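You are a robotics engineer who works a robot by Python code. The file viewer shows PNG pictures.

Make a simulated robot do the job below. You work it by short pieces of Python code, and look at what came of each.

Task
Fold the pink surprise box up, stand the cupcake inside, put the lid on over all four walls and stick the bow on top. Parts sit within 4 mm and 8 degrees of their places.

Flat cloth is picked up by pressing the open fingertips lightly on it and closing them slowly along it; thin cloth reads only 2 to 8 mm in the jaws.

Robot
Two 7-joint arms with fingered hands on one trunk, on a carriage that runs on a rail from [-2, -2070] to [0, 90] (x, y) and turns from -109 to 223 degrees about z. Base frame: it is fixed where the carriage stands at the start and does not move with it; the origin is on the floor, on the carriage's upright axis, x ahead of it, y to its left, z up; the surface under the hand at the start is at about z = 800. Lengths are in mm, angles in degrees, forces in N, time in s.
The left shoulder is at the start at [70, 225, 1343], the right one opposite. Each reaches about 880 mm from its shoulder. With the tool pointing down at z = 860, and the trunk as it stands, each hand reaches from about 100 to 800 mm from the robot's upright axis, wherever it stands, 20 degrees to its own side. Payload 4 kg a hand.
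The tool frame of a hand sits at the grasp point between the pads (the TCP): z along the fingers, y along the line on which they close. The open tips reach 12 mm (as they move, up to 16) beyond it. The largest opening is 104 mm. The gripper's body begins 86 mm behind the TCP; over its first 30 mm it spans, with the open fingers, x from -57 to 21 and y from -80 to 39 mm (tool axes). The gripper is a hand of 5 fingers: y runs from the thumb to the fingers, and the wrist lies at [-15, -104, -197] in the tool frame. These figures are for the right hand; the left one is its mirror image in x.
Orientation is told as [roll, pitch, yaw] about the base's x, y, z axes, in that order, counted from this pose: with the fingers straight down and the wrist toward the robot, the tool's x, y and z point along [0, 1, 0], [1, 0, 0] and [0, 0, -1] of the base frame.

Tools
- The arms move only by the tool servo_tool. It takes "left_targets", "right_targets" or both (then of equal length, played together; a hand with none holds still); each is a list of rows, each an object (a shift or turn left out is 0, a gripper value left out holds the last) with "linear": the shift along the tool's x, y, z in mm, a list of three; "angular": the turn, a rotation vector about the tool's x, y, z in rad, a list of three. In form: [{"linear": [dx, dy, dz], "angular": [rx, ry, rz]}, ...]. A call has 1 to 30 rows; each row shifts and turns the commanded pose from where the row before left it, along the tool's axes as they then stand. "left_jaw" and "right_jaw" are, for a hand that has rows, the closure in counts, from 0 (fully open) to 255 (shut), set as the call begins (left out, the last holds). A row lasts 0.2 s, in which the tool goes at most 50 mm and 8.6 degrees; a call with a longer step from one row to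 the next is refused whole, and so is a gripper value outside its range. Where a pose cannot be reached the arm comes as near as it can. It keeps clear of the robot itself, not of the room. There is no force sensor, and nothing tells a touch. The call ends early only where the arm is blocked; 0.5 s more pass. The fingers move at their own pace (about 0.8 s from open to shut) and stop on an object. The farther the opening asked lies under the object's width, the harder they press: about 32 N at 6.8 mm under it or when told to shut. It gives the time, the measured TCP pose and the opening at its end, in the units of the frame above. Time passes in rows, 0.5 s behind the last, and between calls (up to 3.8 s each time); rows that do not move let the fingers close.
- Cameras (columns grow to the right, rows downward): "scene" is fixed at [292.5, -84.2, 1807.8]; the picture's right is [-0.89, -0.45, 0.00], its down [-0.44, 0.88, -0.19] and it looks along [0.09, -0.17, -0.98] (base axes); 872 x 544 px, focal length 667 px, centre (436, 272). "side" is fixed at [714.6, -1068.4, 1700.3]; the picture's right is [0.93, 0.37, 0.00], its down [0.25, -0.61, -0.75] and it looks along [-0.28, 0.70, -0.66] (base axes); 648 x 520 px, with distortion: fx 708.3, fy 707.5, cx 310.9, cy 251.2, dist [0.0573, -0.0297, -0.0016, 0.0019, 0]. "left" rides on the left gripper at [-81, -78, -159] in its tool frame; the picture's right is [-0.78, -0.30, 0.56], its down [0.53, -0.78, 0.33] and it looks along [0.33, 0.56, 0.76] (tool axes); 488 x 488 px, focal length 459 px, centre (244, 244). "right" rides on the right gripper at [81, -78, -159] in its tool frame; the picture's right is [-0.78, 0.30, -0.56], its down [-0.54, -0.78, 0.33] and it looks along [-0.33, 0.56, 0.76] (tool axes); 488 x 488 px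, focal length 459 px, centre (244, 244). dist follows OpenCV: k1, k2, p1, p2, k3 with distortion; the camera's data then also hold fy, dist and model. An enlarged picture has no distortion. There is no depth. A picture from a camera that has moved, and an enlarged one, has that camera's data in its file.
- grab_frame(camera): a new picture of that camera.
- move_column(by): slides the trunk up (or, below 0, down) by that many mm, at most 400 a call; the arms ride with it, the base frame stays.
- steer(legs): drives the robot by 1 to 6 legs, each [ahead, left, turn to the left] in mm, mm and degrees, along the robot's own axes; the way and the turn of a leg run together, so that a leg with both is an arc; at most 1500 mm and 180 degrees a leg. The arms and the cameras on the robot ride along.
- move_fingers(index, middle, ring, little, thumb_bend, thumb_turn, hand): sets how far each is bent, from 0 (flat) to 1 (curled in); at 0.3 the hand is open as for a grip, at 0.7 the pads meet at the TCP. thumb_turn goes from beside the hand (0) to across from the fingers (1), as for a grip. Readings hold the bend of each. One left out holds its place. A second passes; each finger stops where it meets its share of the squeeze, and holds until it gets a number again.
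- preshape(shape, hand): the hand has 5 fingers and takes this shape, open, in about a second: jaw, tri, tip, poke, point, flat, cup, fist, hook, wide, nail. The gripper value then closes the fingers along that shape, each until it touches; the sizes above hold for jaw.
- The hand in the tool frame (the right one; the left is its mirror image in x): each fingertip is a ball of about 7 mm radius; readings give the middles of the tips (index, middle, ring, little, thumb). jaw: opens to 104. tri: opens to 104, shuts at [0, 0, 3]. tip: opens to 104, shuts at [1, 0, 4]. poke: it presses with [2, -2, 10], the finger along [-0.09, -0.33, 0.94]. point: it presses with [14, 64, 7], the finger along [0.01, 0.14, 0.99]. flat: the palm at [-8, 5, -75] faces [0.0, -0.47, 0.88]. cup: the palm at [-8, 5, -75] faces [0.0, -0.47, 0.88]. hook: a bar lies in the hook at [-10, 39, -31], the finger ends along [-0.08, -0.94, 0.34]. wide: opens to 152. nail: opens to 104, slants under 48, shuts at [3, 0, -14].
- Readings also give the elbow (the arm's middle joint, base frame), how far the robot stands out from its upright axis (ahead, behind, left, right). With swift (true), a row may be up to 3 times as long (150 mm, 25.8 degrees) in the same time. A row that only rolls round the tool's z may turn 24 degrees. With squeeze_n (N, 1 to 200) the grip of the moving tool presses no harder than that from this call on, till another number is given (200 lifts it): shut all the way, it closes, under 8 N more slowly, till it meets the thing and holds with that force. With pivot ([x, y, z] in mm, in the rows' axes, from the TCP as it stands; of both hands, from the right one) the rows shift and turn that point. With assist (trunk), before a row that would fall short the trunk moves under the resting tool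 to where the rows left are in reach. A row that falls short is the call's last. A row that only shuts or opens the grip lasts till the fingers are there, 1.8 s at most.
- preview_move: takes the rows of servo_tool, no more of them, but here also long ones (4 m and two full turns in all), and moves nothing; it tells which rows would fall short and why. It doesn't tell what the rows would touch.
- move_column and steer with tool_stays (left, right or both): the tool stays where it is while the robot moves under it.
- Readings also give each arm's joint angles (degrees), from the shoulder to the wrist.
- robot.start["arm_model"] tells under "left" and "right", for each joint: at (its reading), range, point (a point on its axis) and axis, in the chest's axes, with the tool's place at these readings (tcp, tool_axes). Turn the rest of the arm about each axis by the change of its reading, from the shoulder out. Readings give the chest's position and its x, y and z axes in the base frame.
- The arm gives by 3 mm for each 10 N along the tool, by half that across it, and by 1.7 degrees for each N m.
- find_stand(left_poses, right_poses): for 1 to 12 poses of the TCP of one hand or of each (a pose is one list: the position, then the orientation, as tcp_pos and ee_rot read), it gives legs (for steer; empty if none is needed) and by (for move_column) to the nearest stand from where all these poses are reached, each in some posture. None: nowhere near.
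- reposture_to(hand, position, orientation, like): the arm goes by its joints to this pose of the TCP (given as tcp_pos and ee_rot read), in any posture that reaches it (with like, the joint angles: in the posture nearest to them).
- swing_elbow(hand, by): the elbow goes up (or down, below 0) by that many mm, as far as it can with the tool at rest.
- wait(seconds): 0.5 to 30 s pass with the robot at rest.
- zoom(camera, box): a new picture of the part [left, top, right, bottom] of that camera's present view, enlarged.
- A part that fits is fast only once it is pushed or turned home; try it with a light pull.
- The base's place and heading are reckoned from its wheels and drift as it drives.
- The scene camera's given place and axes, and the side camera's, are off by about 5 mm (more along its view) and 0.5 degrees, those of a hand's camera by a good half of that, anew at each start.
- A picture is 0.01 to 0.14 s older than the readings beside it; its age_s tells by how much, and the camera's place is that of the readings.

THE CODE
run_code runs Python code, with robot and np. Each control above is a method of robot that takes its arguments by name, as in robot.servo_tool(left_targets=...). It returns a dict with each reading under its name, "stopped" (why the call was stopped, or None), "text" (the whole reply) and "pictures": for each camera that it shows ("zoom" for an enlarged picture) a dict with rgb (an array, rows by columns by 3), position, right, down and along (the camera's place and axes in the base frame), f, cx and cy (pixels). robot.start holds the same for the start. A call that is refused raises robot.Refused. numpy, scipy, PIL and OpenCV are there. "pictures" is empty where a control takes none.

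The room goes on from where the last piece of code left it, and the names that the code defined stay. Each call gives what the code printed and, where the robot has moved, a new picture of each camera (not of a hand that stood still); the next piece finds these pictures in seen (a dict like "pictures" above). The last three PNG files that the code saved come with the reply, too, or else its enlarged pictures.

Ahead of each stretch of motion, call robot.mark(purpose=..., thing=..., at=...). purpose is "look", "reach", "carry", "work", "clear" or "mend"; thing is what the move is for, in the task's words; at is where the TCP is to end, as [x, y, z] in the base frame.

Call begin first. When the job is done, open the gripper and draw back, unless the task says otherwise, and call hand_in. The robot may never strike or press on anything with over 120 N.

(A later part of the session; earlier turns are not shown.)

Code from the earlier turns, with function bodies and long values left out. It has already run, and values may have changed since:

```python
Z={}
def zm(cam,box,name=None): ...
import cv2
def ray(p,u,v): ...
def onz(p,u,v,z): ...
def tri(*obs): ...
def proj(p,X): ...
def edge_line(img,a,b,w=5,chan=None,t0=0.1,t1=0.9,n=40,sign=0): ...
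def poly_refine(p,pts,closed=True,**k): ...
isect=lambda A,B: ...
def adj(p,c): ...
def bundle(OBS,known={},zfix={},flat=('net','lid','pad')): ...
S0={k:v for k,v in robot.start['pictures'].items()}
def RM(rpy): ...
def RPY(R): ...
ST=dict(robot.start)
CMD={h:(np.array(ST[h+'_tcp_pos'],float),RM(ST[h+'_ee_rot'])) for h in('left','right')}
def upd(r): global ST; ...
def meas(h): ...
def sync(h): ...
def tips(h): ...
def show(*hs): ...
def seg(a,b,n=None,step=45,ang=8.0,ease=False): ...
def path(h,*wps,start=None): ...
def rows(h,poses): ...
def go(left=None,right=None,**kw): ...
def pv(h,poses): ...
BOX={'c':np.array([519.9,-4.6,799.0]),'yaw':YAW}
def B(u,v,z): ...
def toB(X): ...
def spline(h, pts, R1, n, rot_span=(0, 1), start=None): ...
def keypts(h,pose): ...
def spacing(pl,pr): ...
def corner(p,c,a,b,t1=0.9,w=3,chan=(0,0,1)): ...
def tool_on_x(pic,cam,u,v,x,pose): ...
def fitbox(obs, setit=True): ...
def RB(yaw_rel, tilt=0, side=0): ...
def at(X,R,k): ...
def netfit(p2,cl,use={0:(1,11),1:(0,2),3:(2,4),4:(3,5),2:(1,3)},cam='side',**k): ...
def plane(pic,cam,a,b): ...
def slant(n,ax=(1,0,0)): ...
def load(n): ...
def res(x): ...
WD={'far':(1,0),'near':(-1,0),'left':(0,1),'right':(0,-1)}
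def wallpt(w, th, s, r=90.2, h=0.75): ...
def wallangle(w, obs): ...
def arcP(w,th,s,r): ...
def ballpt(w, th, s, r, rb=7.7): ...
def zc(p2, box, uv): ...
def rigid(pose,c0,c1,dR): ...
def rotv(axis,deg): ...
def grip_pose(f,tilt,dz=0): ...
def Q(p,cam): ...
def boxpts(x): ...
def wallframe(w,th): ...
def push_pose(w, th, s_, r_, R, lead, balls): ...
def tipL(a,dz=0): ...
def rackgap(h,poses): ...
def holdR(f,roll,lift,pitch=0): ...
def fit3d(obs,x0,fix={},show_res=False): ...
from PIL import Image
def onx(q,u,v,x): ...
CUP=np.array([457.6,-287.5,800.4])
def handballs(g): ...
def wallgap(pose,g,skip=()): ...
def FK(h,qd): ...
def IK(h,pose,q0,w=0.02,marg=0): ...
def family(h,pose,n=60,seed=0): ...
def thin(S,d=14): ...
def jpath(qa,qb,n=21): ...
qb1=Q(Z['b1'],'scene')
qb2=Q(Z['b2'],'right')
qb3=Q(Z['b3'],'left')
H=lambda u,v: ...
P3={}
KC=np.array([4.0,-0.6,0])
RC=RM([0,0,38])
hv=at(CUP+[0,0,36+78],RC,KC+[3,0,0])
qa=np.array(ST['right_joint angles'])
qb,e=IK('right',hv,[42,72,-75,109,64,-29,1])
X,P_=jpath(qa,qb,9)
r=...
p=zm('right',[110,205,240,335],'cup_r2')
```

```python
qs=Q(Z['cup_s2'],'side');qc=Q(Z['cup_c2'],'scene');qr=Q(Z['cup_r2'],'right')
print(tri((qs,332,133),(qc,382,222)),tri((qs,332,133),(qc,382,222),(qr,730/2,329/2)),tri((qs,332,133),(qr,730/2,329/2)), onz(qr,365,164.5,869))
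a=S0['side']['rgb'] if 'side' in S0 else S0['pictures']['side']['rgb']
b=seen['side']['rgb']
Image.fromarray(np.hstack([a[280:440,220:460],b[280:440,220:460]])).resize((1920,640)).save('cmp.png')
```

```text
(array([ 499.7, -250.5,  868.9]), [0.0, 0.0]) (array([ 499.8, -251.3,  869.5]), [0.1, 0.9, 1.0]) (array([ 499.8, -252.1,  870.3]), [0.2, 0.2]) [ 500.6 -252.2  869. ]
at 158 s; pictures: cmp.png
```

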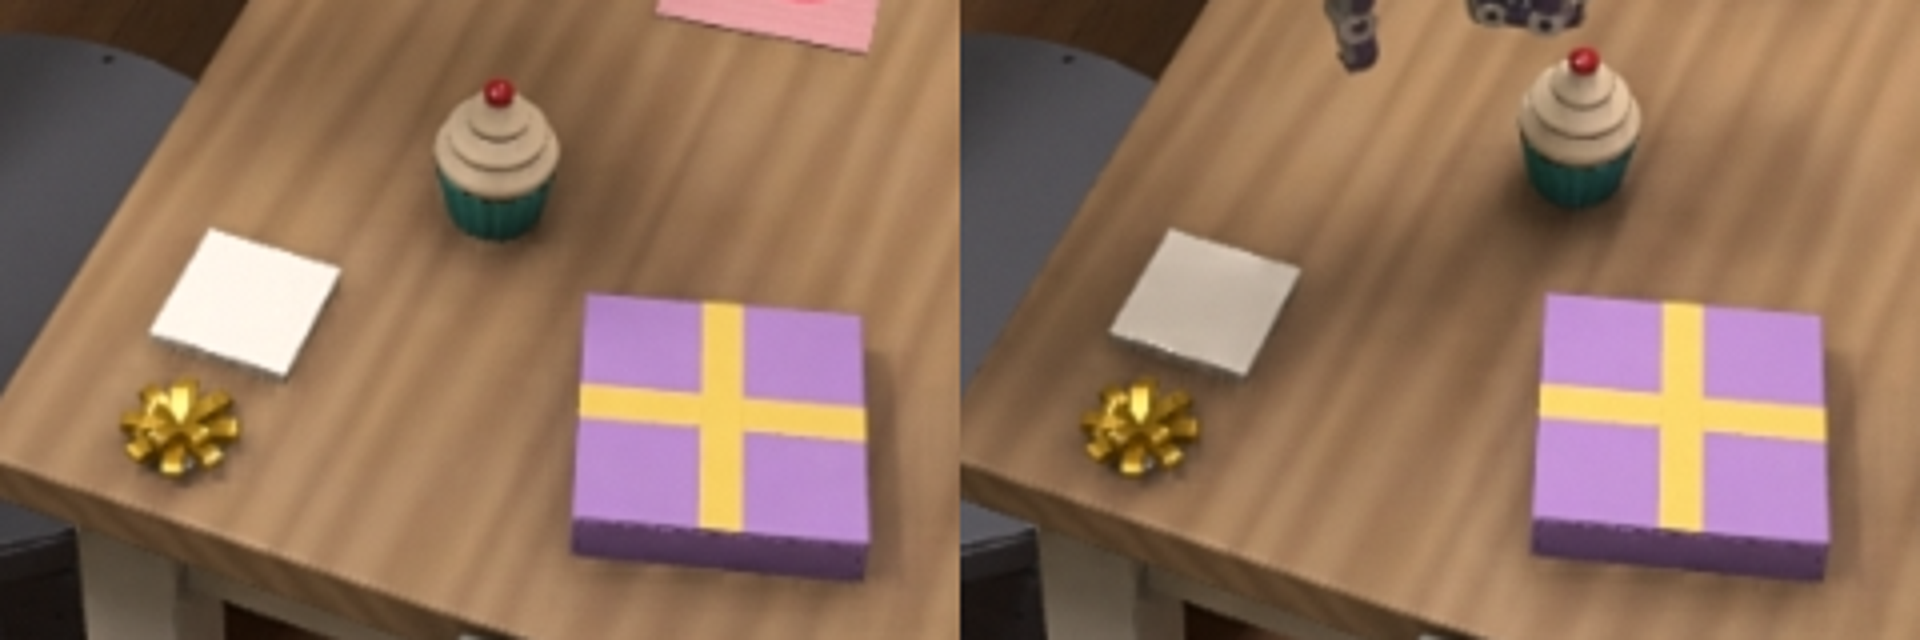

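```python
CUP=np.array([500.2,-251.4,800.4])
def handballs(g,curl=0):
    y=g/2+7; f=g/71.5
    iT=np.array([1,y,3.2]);iD=np.array([0,14.8+30.7*f,-10.5]);iP=np.array([3,23.7+20.6*f**0.9,-33-4.5*f]); iM=np.array([8,28.6,-78])
    tT=np.array([0,-y-1,3]); tI=np.array([-1,-15.5-35*f**0.9,-16.4-2.6*f]); tM=np.array([0,-28-21*f**0.9,-49])
    mP=np.array([-14,31.2,-30.4])*(1-curl)+curl*np.array([-12,24,-31]);mD=np.array([-12,2.1,-31.9])*(1-curl)+curl*np.array([-10,-3.3,-40])
    caps=[(iT,iD,7,8),(iD,iP,8,9.5),(iP,iM,9.5,11),(tT,tI,7.5,9.5),(tI,tM,9.5,11.5),(tM,np.array([0,-38-5*f,-75]),11.5,18),
          (mP,mD,9.5,8),(mP,np.array([-13,31,-80]),9.5,11),(np.array([-30,24,-34]),np.array([-27,-2,-39]),9,8),(np.array([-44,10,-39]),np.array([-39,-6,-47]),8.5,7.5),
          (np.array([-44,10,-39]),np.array([-47,18,-72]),8.5,11),(np.array([-30,24,-34]),np.array([-31,26,-80]),9,10)]
    out=[]
    for a,b,ra,rb in caps:
        for t in np.linspace(0,1,8): out.append(np.r_[a+(b-a)*t,ra+(rb-ra)*t])
    return np.array(out)
PROF=np.array([[20.5,0,0.1],[22.4,10,.1],[24.3,20,.1],[25.3,25,.1],[26.2,30,.1],[21.5,35,4.5],[16.5,46,4.5],[9,56,4.5],[0,60,4],[0,68.6,6.5]])
def cupgap(pose,g,c=None,curl=0):
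    c=CUP if c is None else c
    p,R=pose;Hb=handballs(g,curl);X=p+Hb[:,:3]@R.T-c;rz=np.c_[np.hypot(X[:,0],X[:,1]),X[:,2]]
    d=np.linalg.norm(rz[:,None]-PROF[None,:,:2],axis=2)-PROF[None,:,2]-Hb[:,3:4]
    i=np.unravel_index(d.argmin(),d.shape);return round(float(d.min()),1),int(i[0]//8),int(i[1])
RC=RM([0,0,35]);KC=np.array([4.2,-0.6,0])
G=at(CUP+[0,0,36.5],RC,KC);xo=-RC[:,0]*3
pr=spline('right',[G[0]+xo+[0,0,80],G[0]+xo+[0,0,45],G[0]],RC,7,rot_span=(0,0.6))
for q in pr: print(q[0].round(1),cupgap(q,71.5))
print(cupgap(G,52,curl=1))
for th in (24,27,30,33,36):
    pb=at(B(0,0,38),RM([0,0,BOX['yaw']+th]),KC);print(th,wallgap(pb,52),wallgap(pb,60))
r=robot.preview_move(right_targets=rows('right',pr));print(r['text'][:100])
```

```text
[ 469.1 -287.   914.5] (29.7, 0, 9)
[ 482.3 -275.9  911.9] (29.3, 0, 9)
[ 496.1 -264.   900.3] (29.6, 0, 9)
[ 502.4 -258.   880.5] (26.8, 0, 7)
[ 503.6 -255.7  858.8] (13.4, 6, 9)
[ 503.4 -254.9  844.2] (3.8, 6, 9)
[ 503.1 -254.5  836.9] (1.9, 6, 9)
(0.3, 3, 5)
24 {'near': -0.8, 'far': 2.6, 'left': 24.0, 'right': 0.1} {'near': -2.3, 'far': 1.0, 'left': 23.5, 'right': 0.1}
27 {'near': 0.4, 'far': 1.5, 'left': 22.3, 'right': 0.9} {'near': -1.1, 'far': 1.5, 'left': 21.8, 'right': 0.9}
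30 {'near': 1.6, 'far': 0.5, 'left': 20.7, 'right': 1.7} {'near': 0.1, 'far': 0.5, 'left': 19.9, 'right': 1.7}
33 {'near': 2.9, 'far': -0.3, 'left': 19.1, 'right': 2.6} {'near': 1.5, 'far': -0.3, 'left': 18.0, 'right': 2.6}
36 {'near': 4.3, 'far': -1.0, 'left': 17.4, 'right': 3.7} {'near': 3.0, 'far': -1.0, 'left': 16.1, 'right': 3.7}
every row is in reach
right fingertips at the last pose, as now bent (base frame): [[538.0, -230.0,
at 158 s; pictures: scene, side
```

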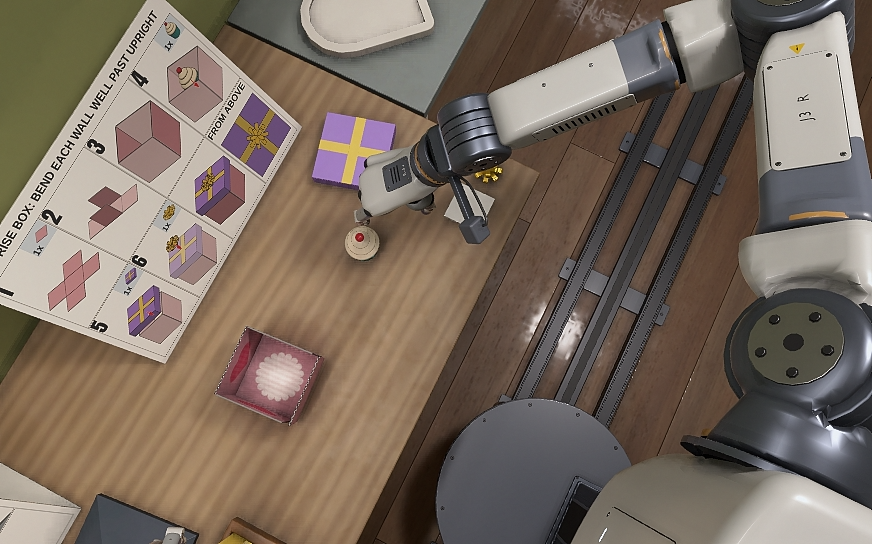

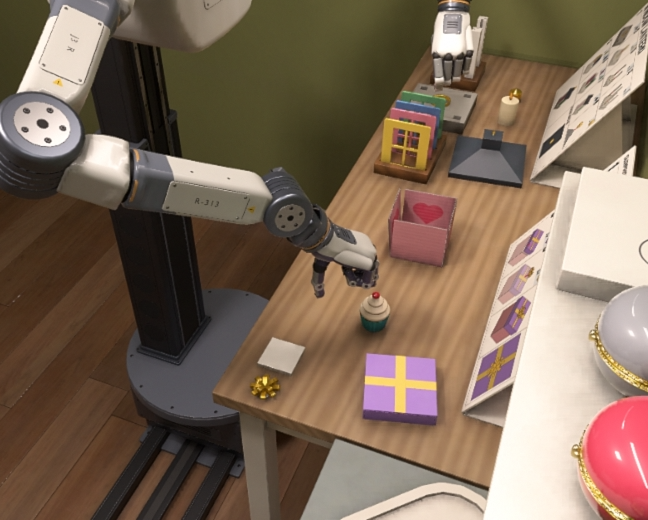

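```python
WANG=dict(near=84.2,far=89.4,left=90.0,right=90.3)
def wallgap(pose,g,curl=0):
    p,R=pose;Hb=handballs(g,curl);X=toB(p+Hb[:,:3]@R.T);out={}
    for w,(a,b) in WD.items():
        t=np.radians(WANG[w]);o=X[:,0]*a+X[:,1]*b-50.1;s=X[:,0]*b-X[:,1]*a;z=X[:,2]-0.75
        r_=o*np.cos(t)+z*np.sin(t);n_=-o*np.sin(t)+z*np.cos(t)
        d=np.sqrt(np.maximum(0,r_-90.2)**2+np.maximum(0,np.abs(s)-50)**2+n_**2)-0.75-Hb[:,3]
        out[w]=round(float(d.min()),1)
    return out
def Rhand(yaw,pit,rol): return RM([0,0,yaw])@rotv([1,0,0],pit)@rotv([0,1,0],rol)
KB=np.array([0.5,-0.6,3.1])
def cup_pose(c,yaw,pit,rol,off,hb):
    R=Rhand(yaw,pit,rol);return at(c+[0,0,hb]-RM([0,0,yaw])[:,0]*off,R,KB)
best=[]
for th in range(28,48,3):
  for pit in (-6,-4,-2,0,2,4,6):
    for rol in (-4,-2,0,2,4):
      for off in (2,3,4):
        hb=33.5;pb=cup_pose(B(0,0,1.5),BOX['yaw']+th,pit,rol,off,hb)
        wg=min(min(wallgap(pb,g).values()) for g in (52,58))
        Hb=handballs(60);idx=slice(48,None)
        def cg(curl):
            Hb=handballs(60,curl)[48:];X=pb[0]+Hb[:,:3]@pb[1].T-B(0,0,1.5);rz=np.c_[np.hypot(X[:,0],X[:,1]),X[:,2]]
            return (np.linalg.norm(rz[:,None]-PROF[None,:,:2],axis=2)-PROF[None,:,2]-Hb[:,3:4]).min()
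        c_=min(cg(0),cg(1));best.append((min(wg,c_+2),th,pit,rol,off,wg,round(c_,1)))
best.sort(reverse=True)
for b in best[:14]:print(b)
```

```text
(np.float64(2.3734243461992452), 37, -2, -2, 4, 2.4, np.float64(0.4))
(np.float64(2.37342434619916), 34, -2, -2, 4, 2.8, np.float64(0.4))
(2.2, 34, -2, 0, 3, 2.2, np.float64(0.6))
(2.2, 31, 0, -2, 4, 2.2, np.float64(0.4))
(np.float64(2.1672864579947557), 37, -4, -2, 4, 2.7, np.float64(0.2))
(np.float64(2.167286457994747), 40, -4, -2, 4, 2.7, np.float64(0.2))
(2.1, 37, -4, 0, 3, 2.1, np.float64(0.4))
(2.0, 28, 0, -2, 4, 2.0, np.float64(0.4))
(1.9, 31, -2, -2, 4, 1.9, np.float64(0.4))
(1.8, 34, -4, -2, 4, 1.8, np.float64(0.2))
(np.float64(1.7769572430654907), 31, 0, 0, 2, 2.1, np.float64(-0.2))
(np.float64(1.7769572430654428), 28, 0, 0, 2, 2.2, np.float64(-0.2))
(np.float64(1.73716170763306), 31, -2, 0, 2, 2.2, np.float64(-0.3))
(np.float64(1.737161707633014), 37, -2, 0, 2, 2.2, np.float64(-0.3))
at 158 s; pictures: none, as the robot has not moved
```

```python
YC=BOX['yaw']+35
G=cup_pose(CUP,YC,-2,-1,3.5,33.8);xo=-G[1][:,0]*3
pr=spline('right',[G[0]+xo+[0,0,80],G[0]+xo+[0,0,45],G[0]],G[1],8,rot_span=(0,0.6))
for q in pr: print(q[0].round(1),cupgap(q,71.5))
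robot.mark(purpose='reach',thing='cupcake',at=[float(x) for x in G[0]])
go(right=pr)
print(tips('right')[[0,4]]-CUP, ST['right_joint angles'])
p=zm('side',[345,265,405,340],'g_s'); Image.fromarray(p['rgb']).resize((1296,1040)).save('cs.png')
p=zm('left',[140,0,300,160],'g_l'); Image.fromarray(p['rgb']).resize((976,976)).save('cl.png')
p=zm('right',[140,170,420,450],'g_r'); Image.fromarray(p['rgb']).resize((976,976)).save('cr.png')
```

```text
[ 468.  -287.9  914.6] (30.0, 0, 9)
[ 479.1 -278.4  913.2] (29.6, 0, 9)
[ 491.9 -267.4  906.2] (30.6, 0, 9)
[ 500.2 -260.   891.8] (29.6, 0, 9)
[ 503.2 -256.6  874. ] (24.7, 3, 6)
[ 503.7 -255.1  855.7] (10.6, 6, 9)
[ 503.3 -254.4  843.4] (2.7, 6, 9)
[ 503.1 -254.1  837.3] (1.0, 6, 9)
right t 160.2 pos [ 501.4 -254.6  836.4] rot [-1.0, -1.8, 39.6] err [-1.7 -0.5 -0.9] gap 71.5 stop None
[[ 33.9  24.7  34.2]
 [-32.9 -31.3  31.6]] [39.4, 57.3, -77.0, 93.0, 57.2, -23.2, 2.3]
at 160 s; pictures: scene, right, side, cs.png, cl.png, cr.png
```

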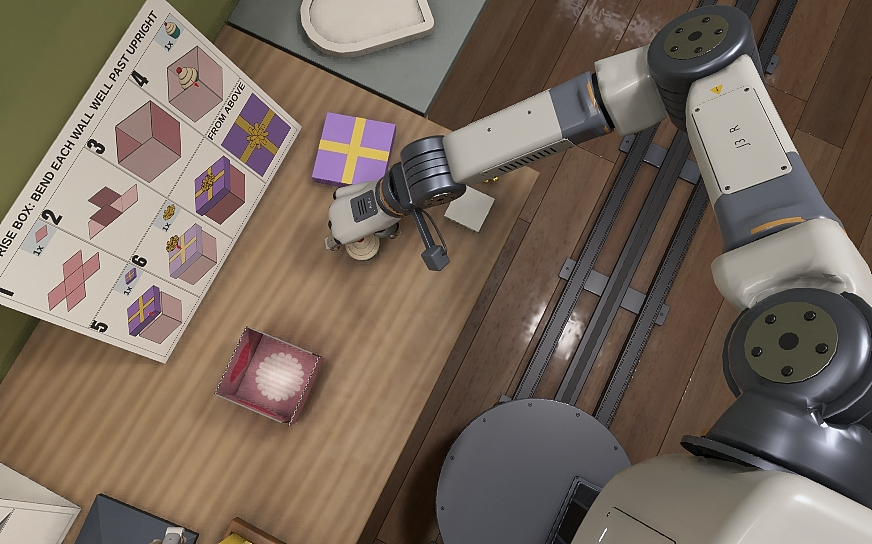

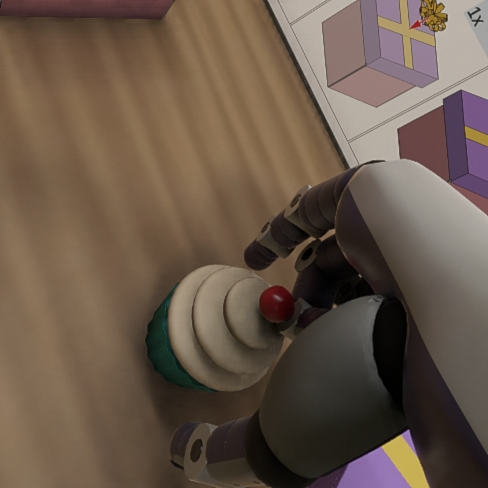

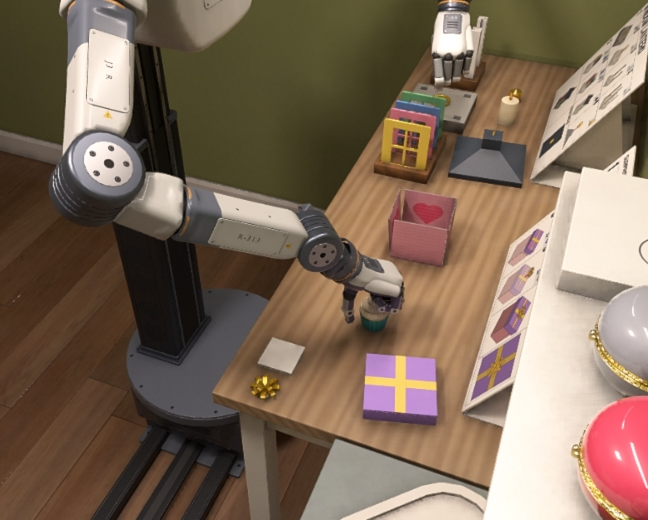

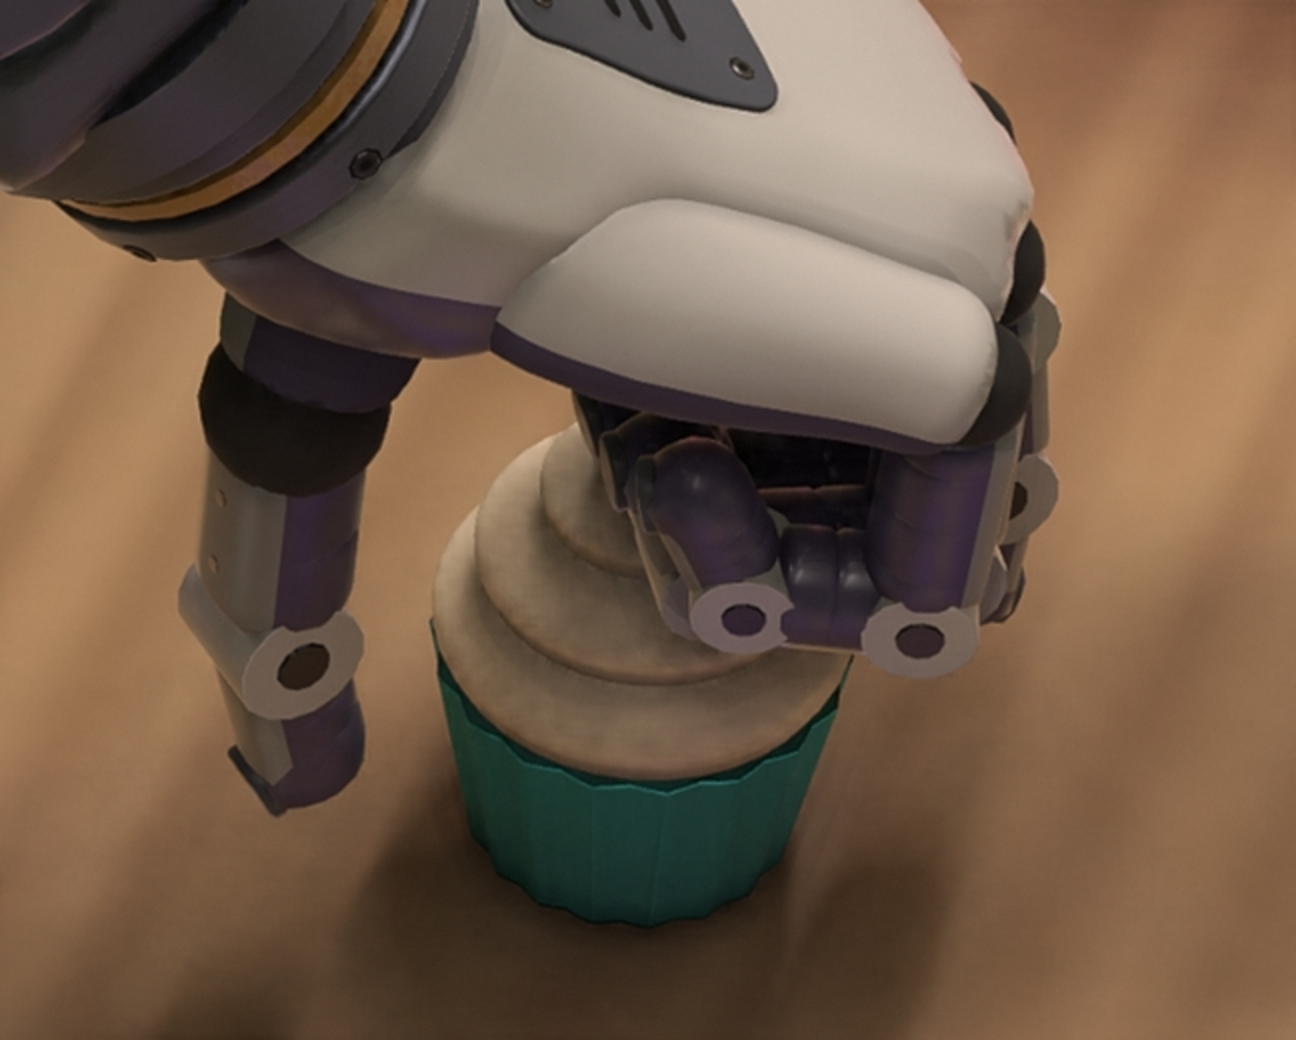

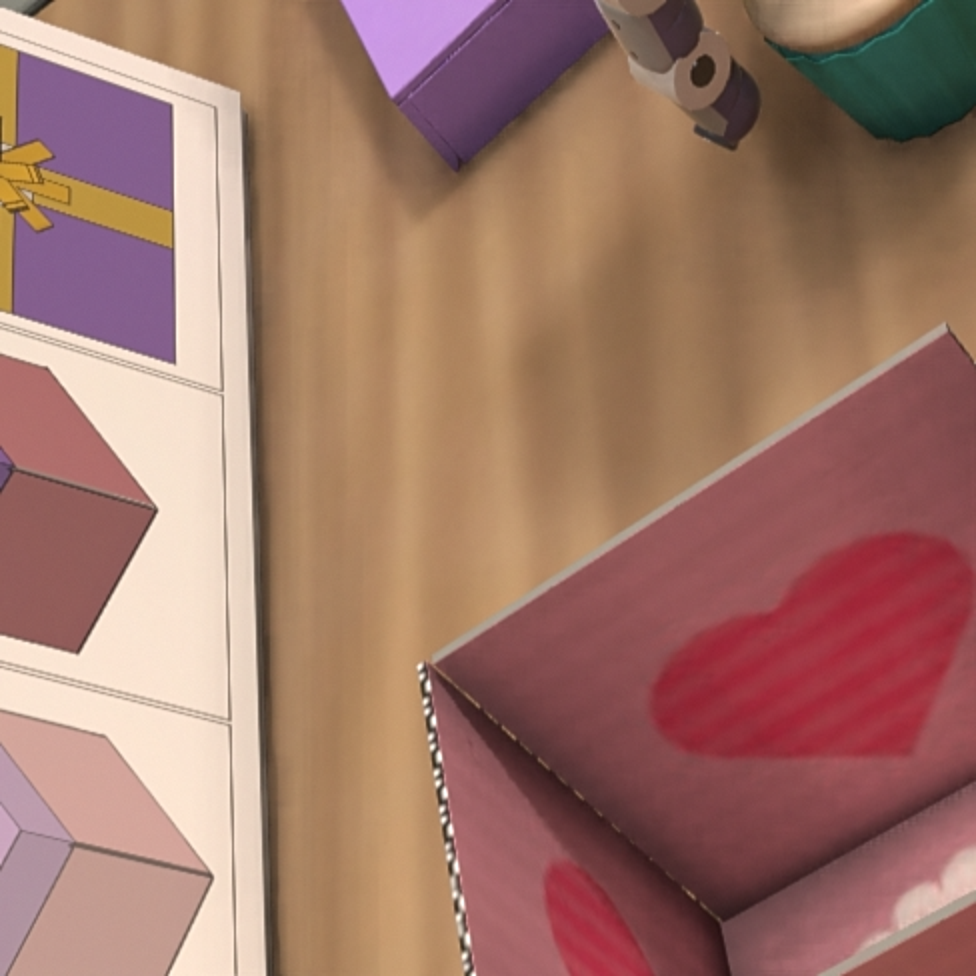

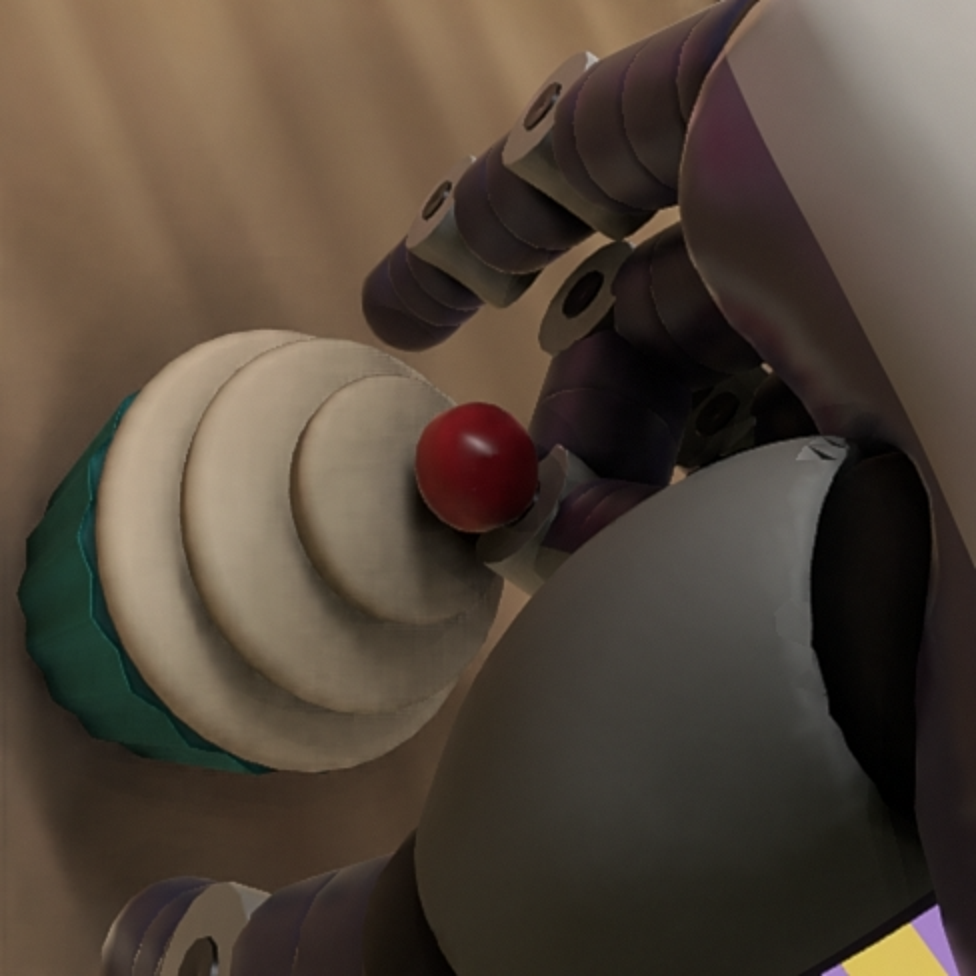

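```python
robot.mark(purpose='reach',thing='cupcake',at=[float(x) for x in G[0]])
go(right=[CMD['right']],right_jaw=255,squeeze_n=6)
print(ST['right_fingertips'],ST['right_bend']);print(tips('right')[[0,4]]-CUP)
p=zm('side',[345,265,405,340],'g_s2'); Image.fromarray(p['rgb']).resize((1296,1040)).save('cs.png')
p=zm('right',[140,170,420,450],'g_r2'); Image.fromarray(p['rgb']).resize((976,976)).save('cr.png')
```

```text
right t 161.9 pos [ 501.7 -254.8  836.2] rot [-1.0, -1.8, 39.6] err [-1.4 -0.7 -1.1] gap 43.7 stop None
[[-0.2, 28.5, 3.7], [-9.6, -3.2, -52.0], [-24.6, -6.4, -60.3], [-35.4, -7.1, -67.3], [-0.2, -32.5, 2.2]] [0.54, 0.96, 0.98, 0.99, 0.52, 1.0]
[[ 23.7  14.6  33. ]
 [-23.3 -24.2  32.6]]
at 162 s; pictures: scene, right, side, cs.png, cr.png
```

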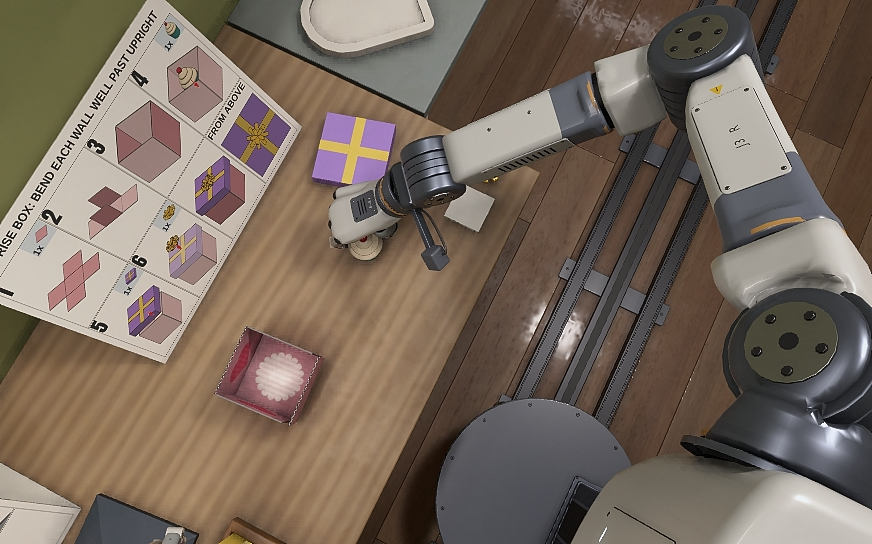

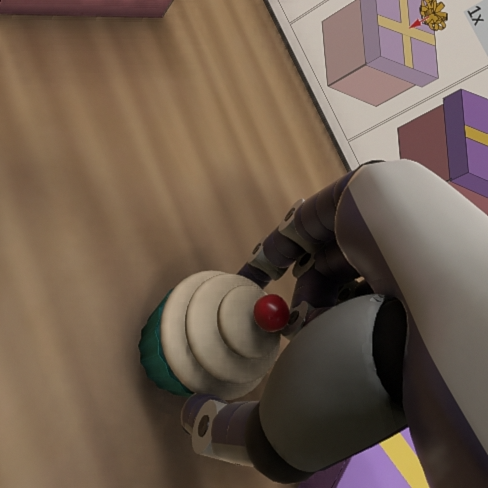

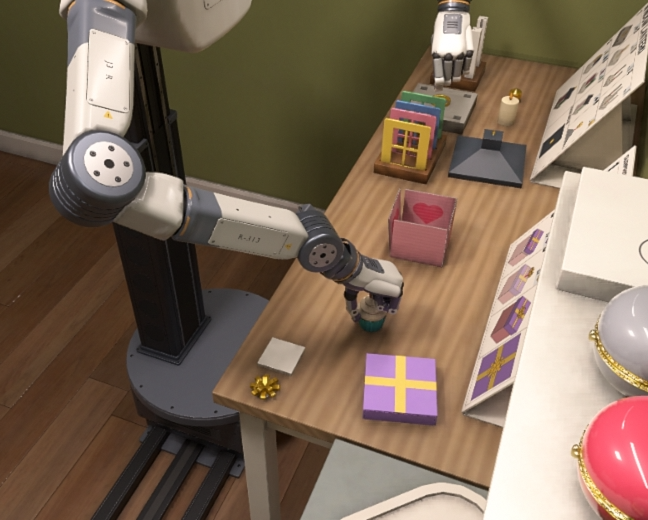

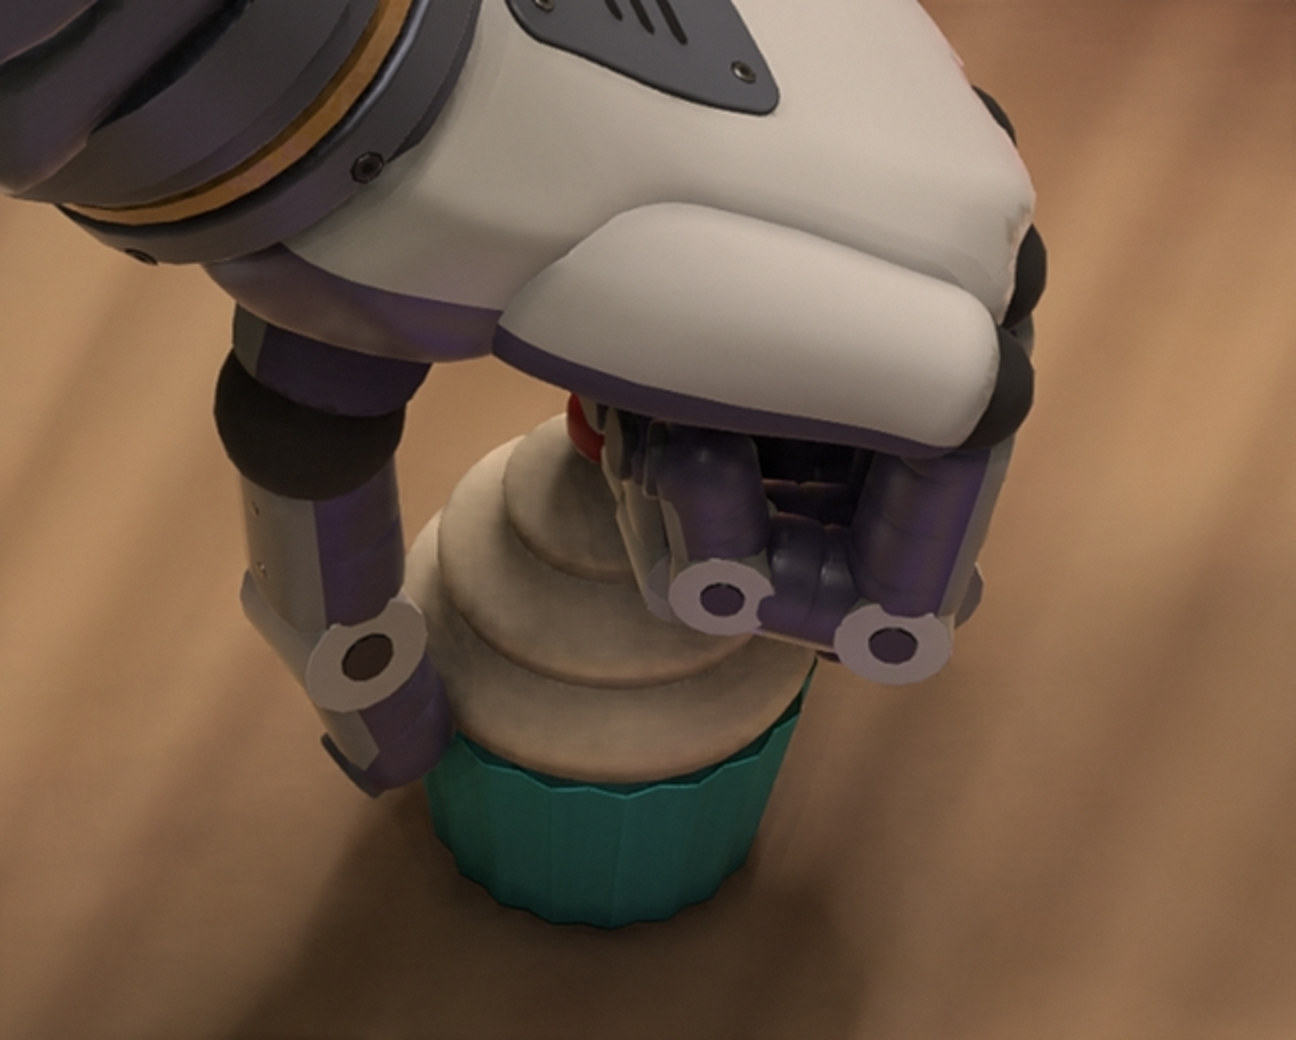

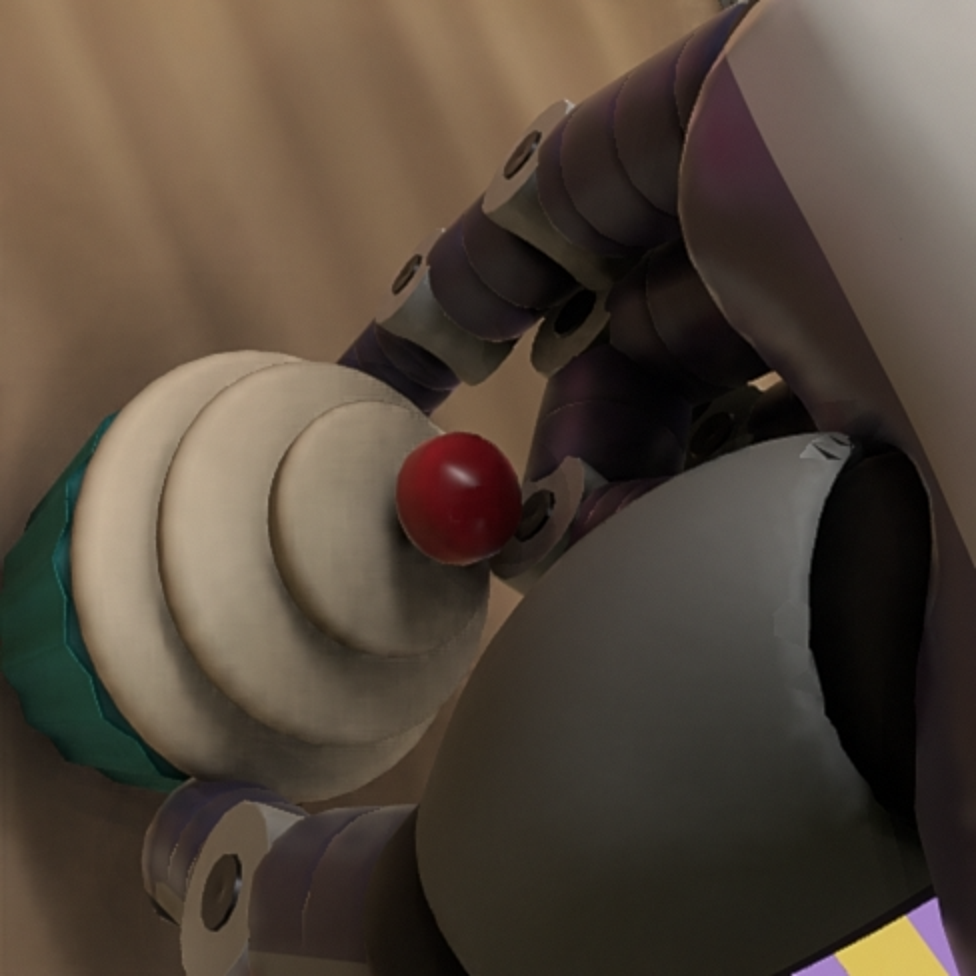

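```python
p,R=meas('right')
for nm_,uv in (('g_r',(477,467)),('g_r2',(460,498))):
    q=Q(Z[nm_],'right');X=onz(q,uv[0]/2,uv[1]/2,869);print(nm_,X.round(1),(R.T@(X-p)).round(1))
qa_,qb_=Q(Z['g_s'],'side'),Q(Z['g_s2'],'side')
print(onz(qb_,610/2,927/2,800.4)-onz(qa_,645/2,927/2,800.4))
def drawcup(pic,cam,c,Rc=np.eye(3),sc=2,name='ov.png'):
    q=Q(pic,cam);im=cv2.resize(pic['rgb'],None,fx=sc,fy=sc,interpolation=cv2.INTER_CUBIC)
    t=np.linspace(0,2*np.pi,90)
    for r_,z in ((20.5,0),(26.2,30),(26,35),(21,46),(13.5,56),(0.3,68.6)):
        X=c+np.c_[r_*np.cos(t),r_*np.sin(t),z+0*t]@Rc.T
        for u,v in proj(q,X): cv2.circle(im,(int((u+.5)*sc),int((v+.5)*sc)),1,(255,255,0),-1)
    Image.fromarray(im).save(name)
X=onz(Q(Z['g_r2'],'right'),230,249,869);CUP2=np.array([X[0],X[1],800.4])
drawcup(Z['g_r2'],'right',CUP2,name='o1.png');drawcup(Z['g_s2'],'side',CUP2,name='o2.png')
```

```text
g_r [ 500.2 -250.9  869. ] [  3.4   2.3 -32.8]
g_r2 [ 496.4 -253.   869. ] [  4.2  -1.9 -33. ]
[-4.  -1.6  0. ]
at 162 s; pictures: o1.png, o2.png
```

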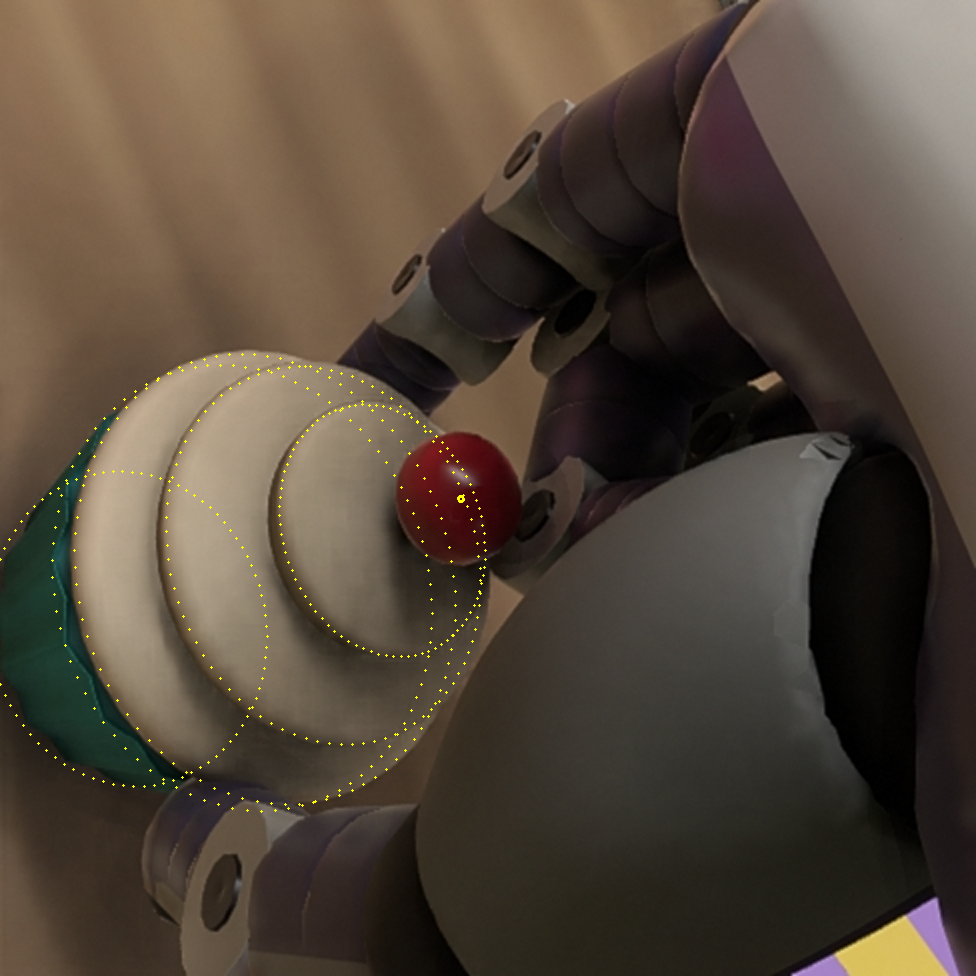

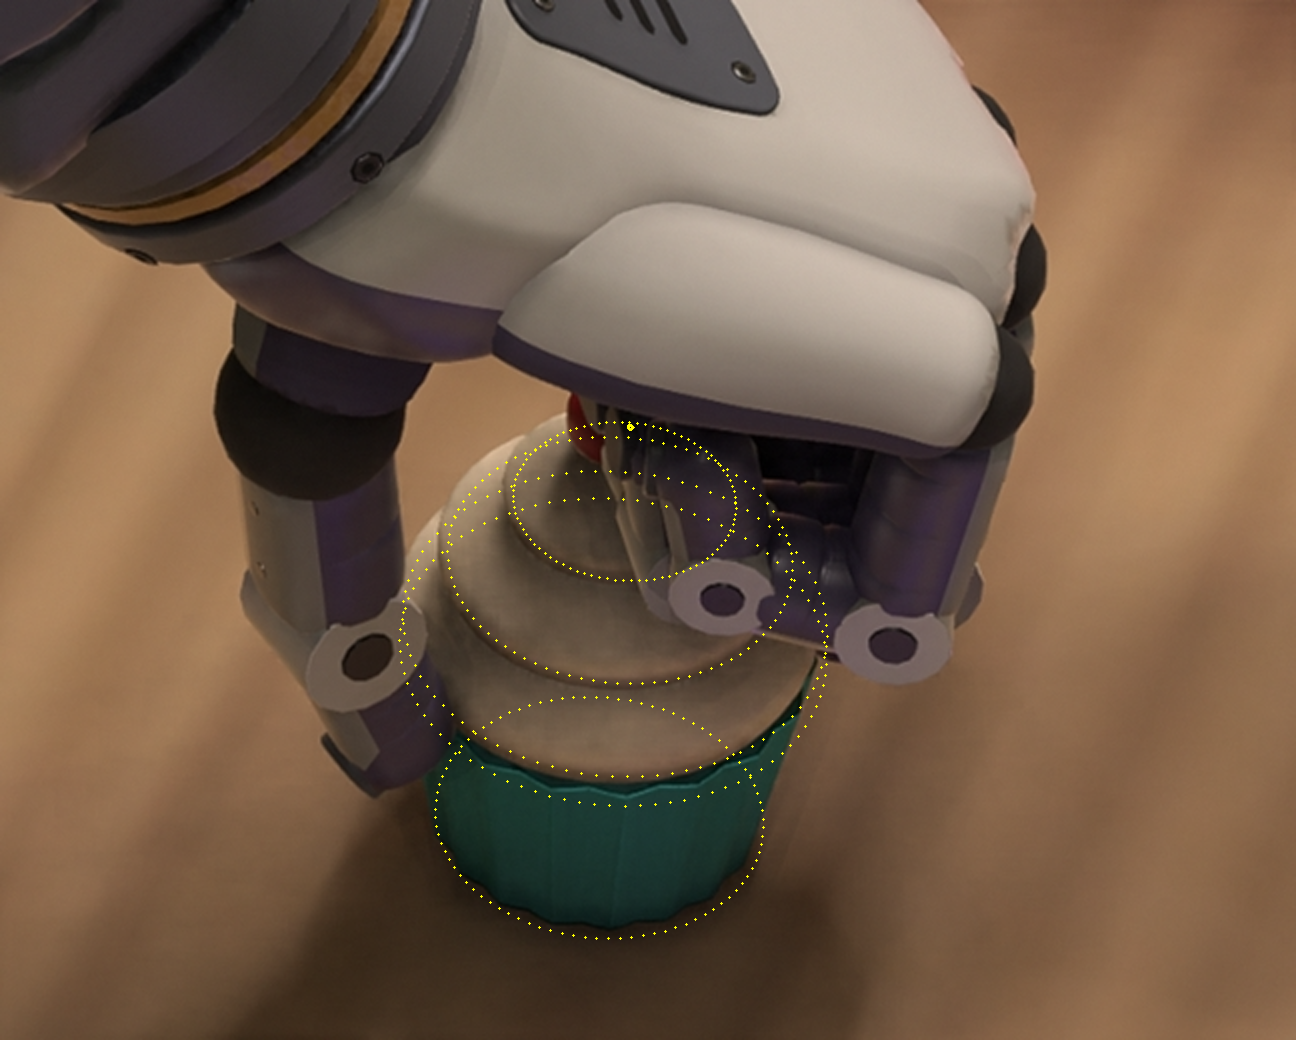

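```python
CUP2=np.array([496.2,-252.7,800.4]);p,R=meas('right');KBASE=R.T@(CUP2-p);print(KBASE)
Rc0=R.copy()
RG=CMD['right'][1]
above=at(B(0,0,104),RG,KBASE);p0=CMD['right'][0]
pr=spline('right',[p0+[0,0,120],p0+[8,70,150],above[0]+[0,-10,32],above[0]],RG,14)
for q in pr: print(q[0].round(0),toB(q[0]+q[1]@KBASE).round(0))
r=robot.preview_move(right_targets=rows('right',pr));print(r['text'][:60])
assert r['text'].startswith('every')
robot.mark(purpose='carry',thing='cupcake',at=[float(x) for x in at(B(0,0,1.5),RG,KBASE)[0]])
go(right=pr)
print(ST['right_fingertips'],ST['right_joint angles'])
p=zm('side',[365,140,475,270],'k_s')
p=zm('left',[200,0,400,200],'k_l')
p=zm('right',[0,60,428,488],'k_r')
p,R=meas('right');c=p+R@KBASE;print(toB(c))
drawcup(Z['k_s'],'side',c,R@Rc0.T,name='o1.png');drawcup(Z['k_l'],'left',c,R@Rc0.T,name='o2.png');drawcup(Z['k_r'],'right',c,R@Rc0.T,name='o3.png')
```

```text
[ 5.7 -4.  35.6]
[ 503. -254.  848.] [ -42. -229.   12.]
[ 503. -252.  869.] [ -41. -227.   32.]
[ 504. -246.  894.] [ -40. -221.   58.]
[ 505. -235.  918.] [ -38. -210.   81.]
[ 507. -217.  937.] [ -35. -193.  101.]
[ 509. -195.  951.] [ -31. -171.  115.]
[ 512. -171.  961.] [ -26. -147.  124.]
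[ 515. -145.  966.] [ -21. -122.  130.]
[ 517. -119.  968.] [-17. -96. 131.]
[520. -93. 967.] [-12. -70. 131.]
[522. -68. 963.] [ -8. -45. 127.]
[525. -43. 956.] [ -3. -20. 120.]
[526. -27. 947.] [ -1.  -5. 111.]
[526. -22. 940.] [  0.   0. 104.]
every row is in reach
right fingertips at the last pose, as 
right t 165.2 pos [527.  -20.2 940.2] rot [-1.1, -2.1, 39.7] err [ 0.9  2.3 -0. ] gap 43.2 stop None
[[-0.2, 28.5, 3.7], [-7.5, -2.0, -58.8], [-25.1, -4.3, -64.9], [-36.3, -6.1, -70.9], [-0.2, -32.5, 2.2]] [47.1, 30.7, -72.1, 101.4, 33.8, -56.2, 30.5]
[  1.2   2.2 104. ]
at 165 s; pictures: scene, right, side, o1.png, o2.png, o3.png
```

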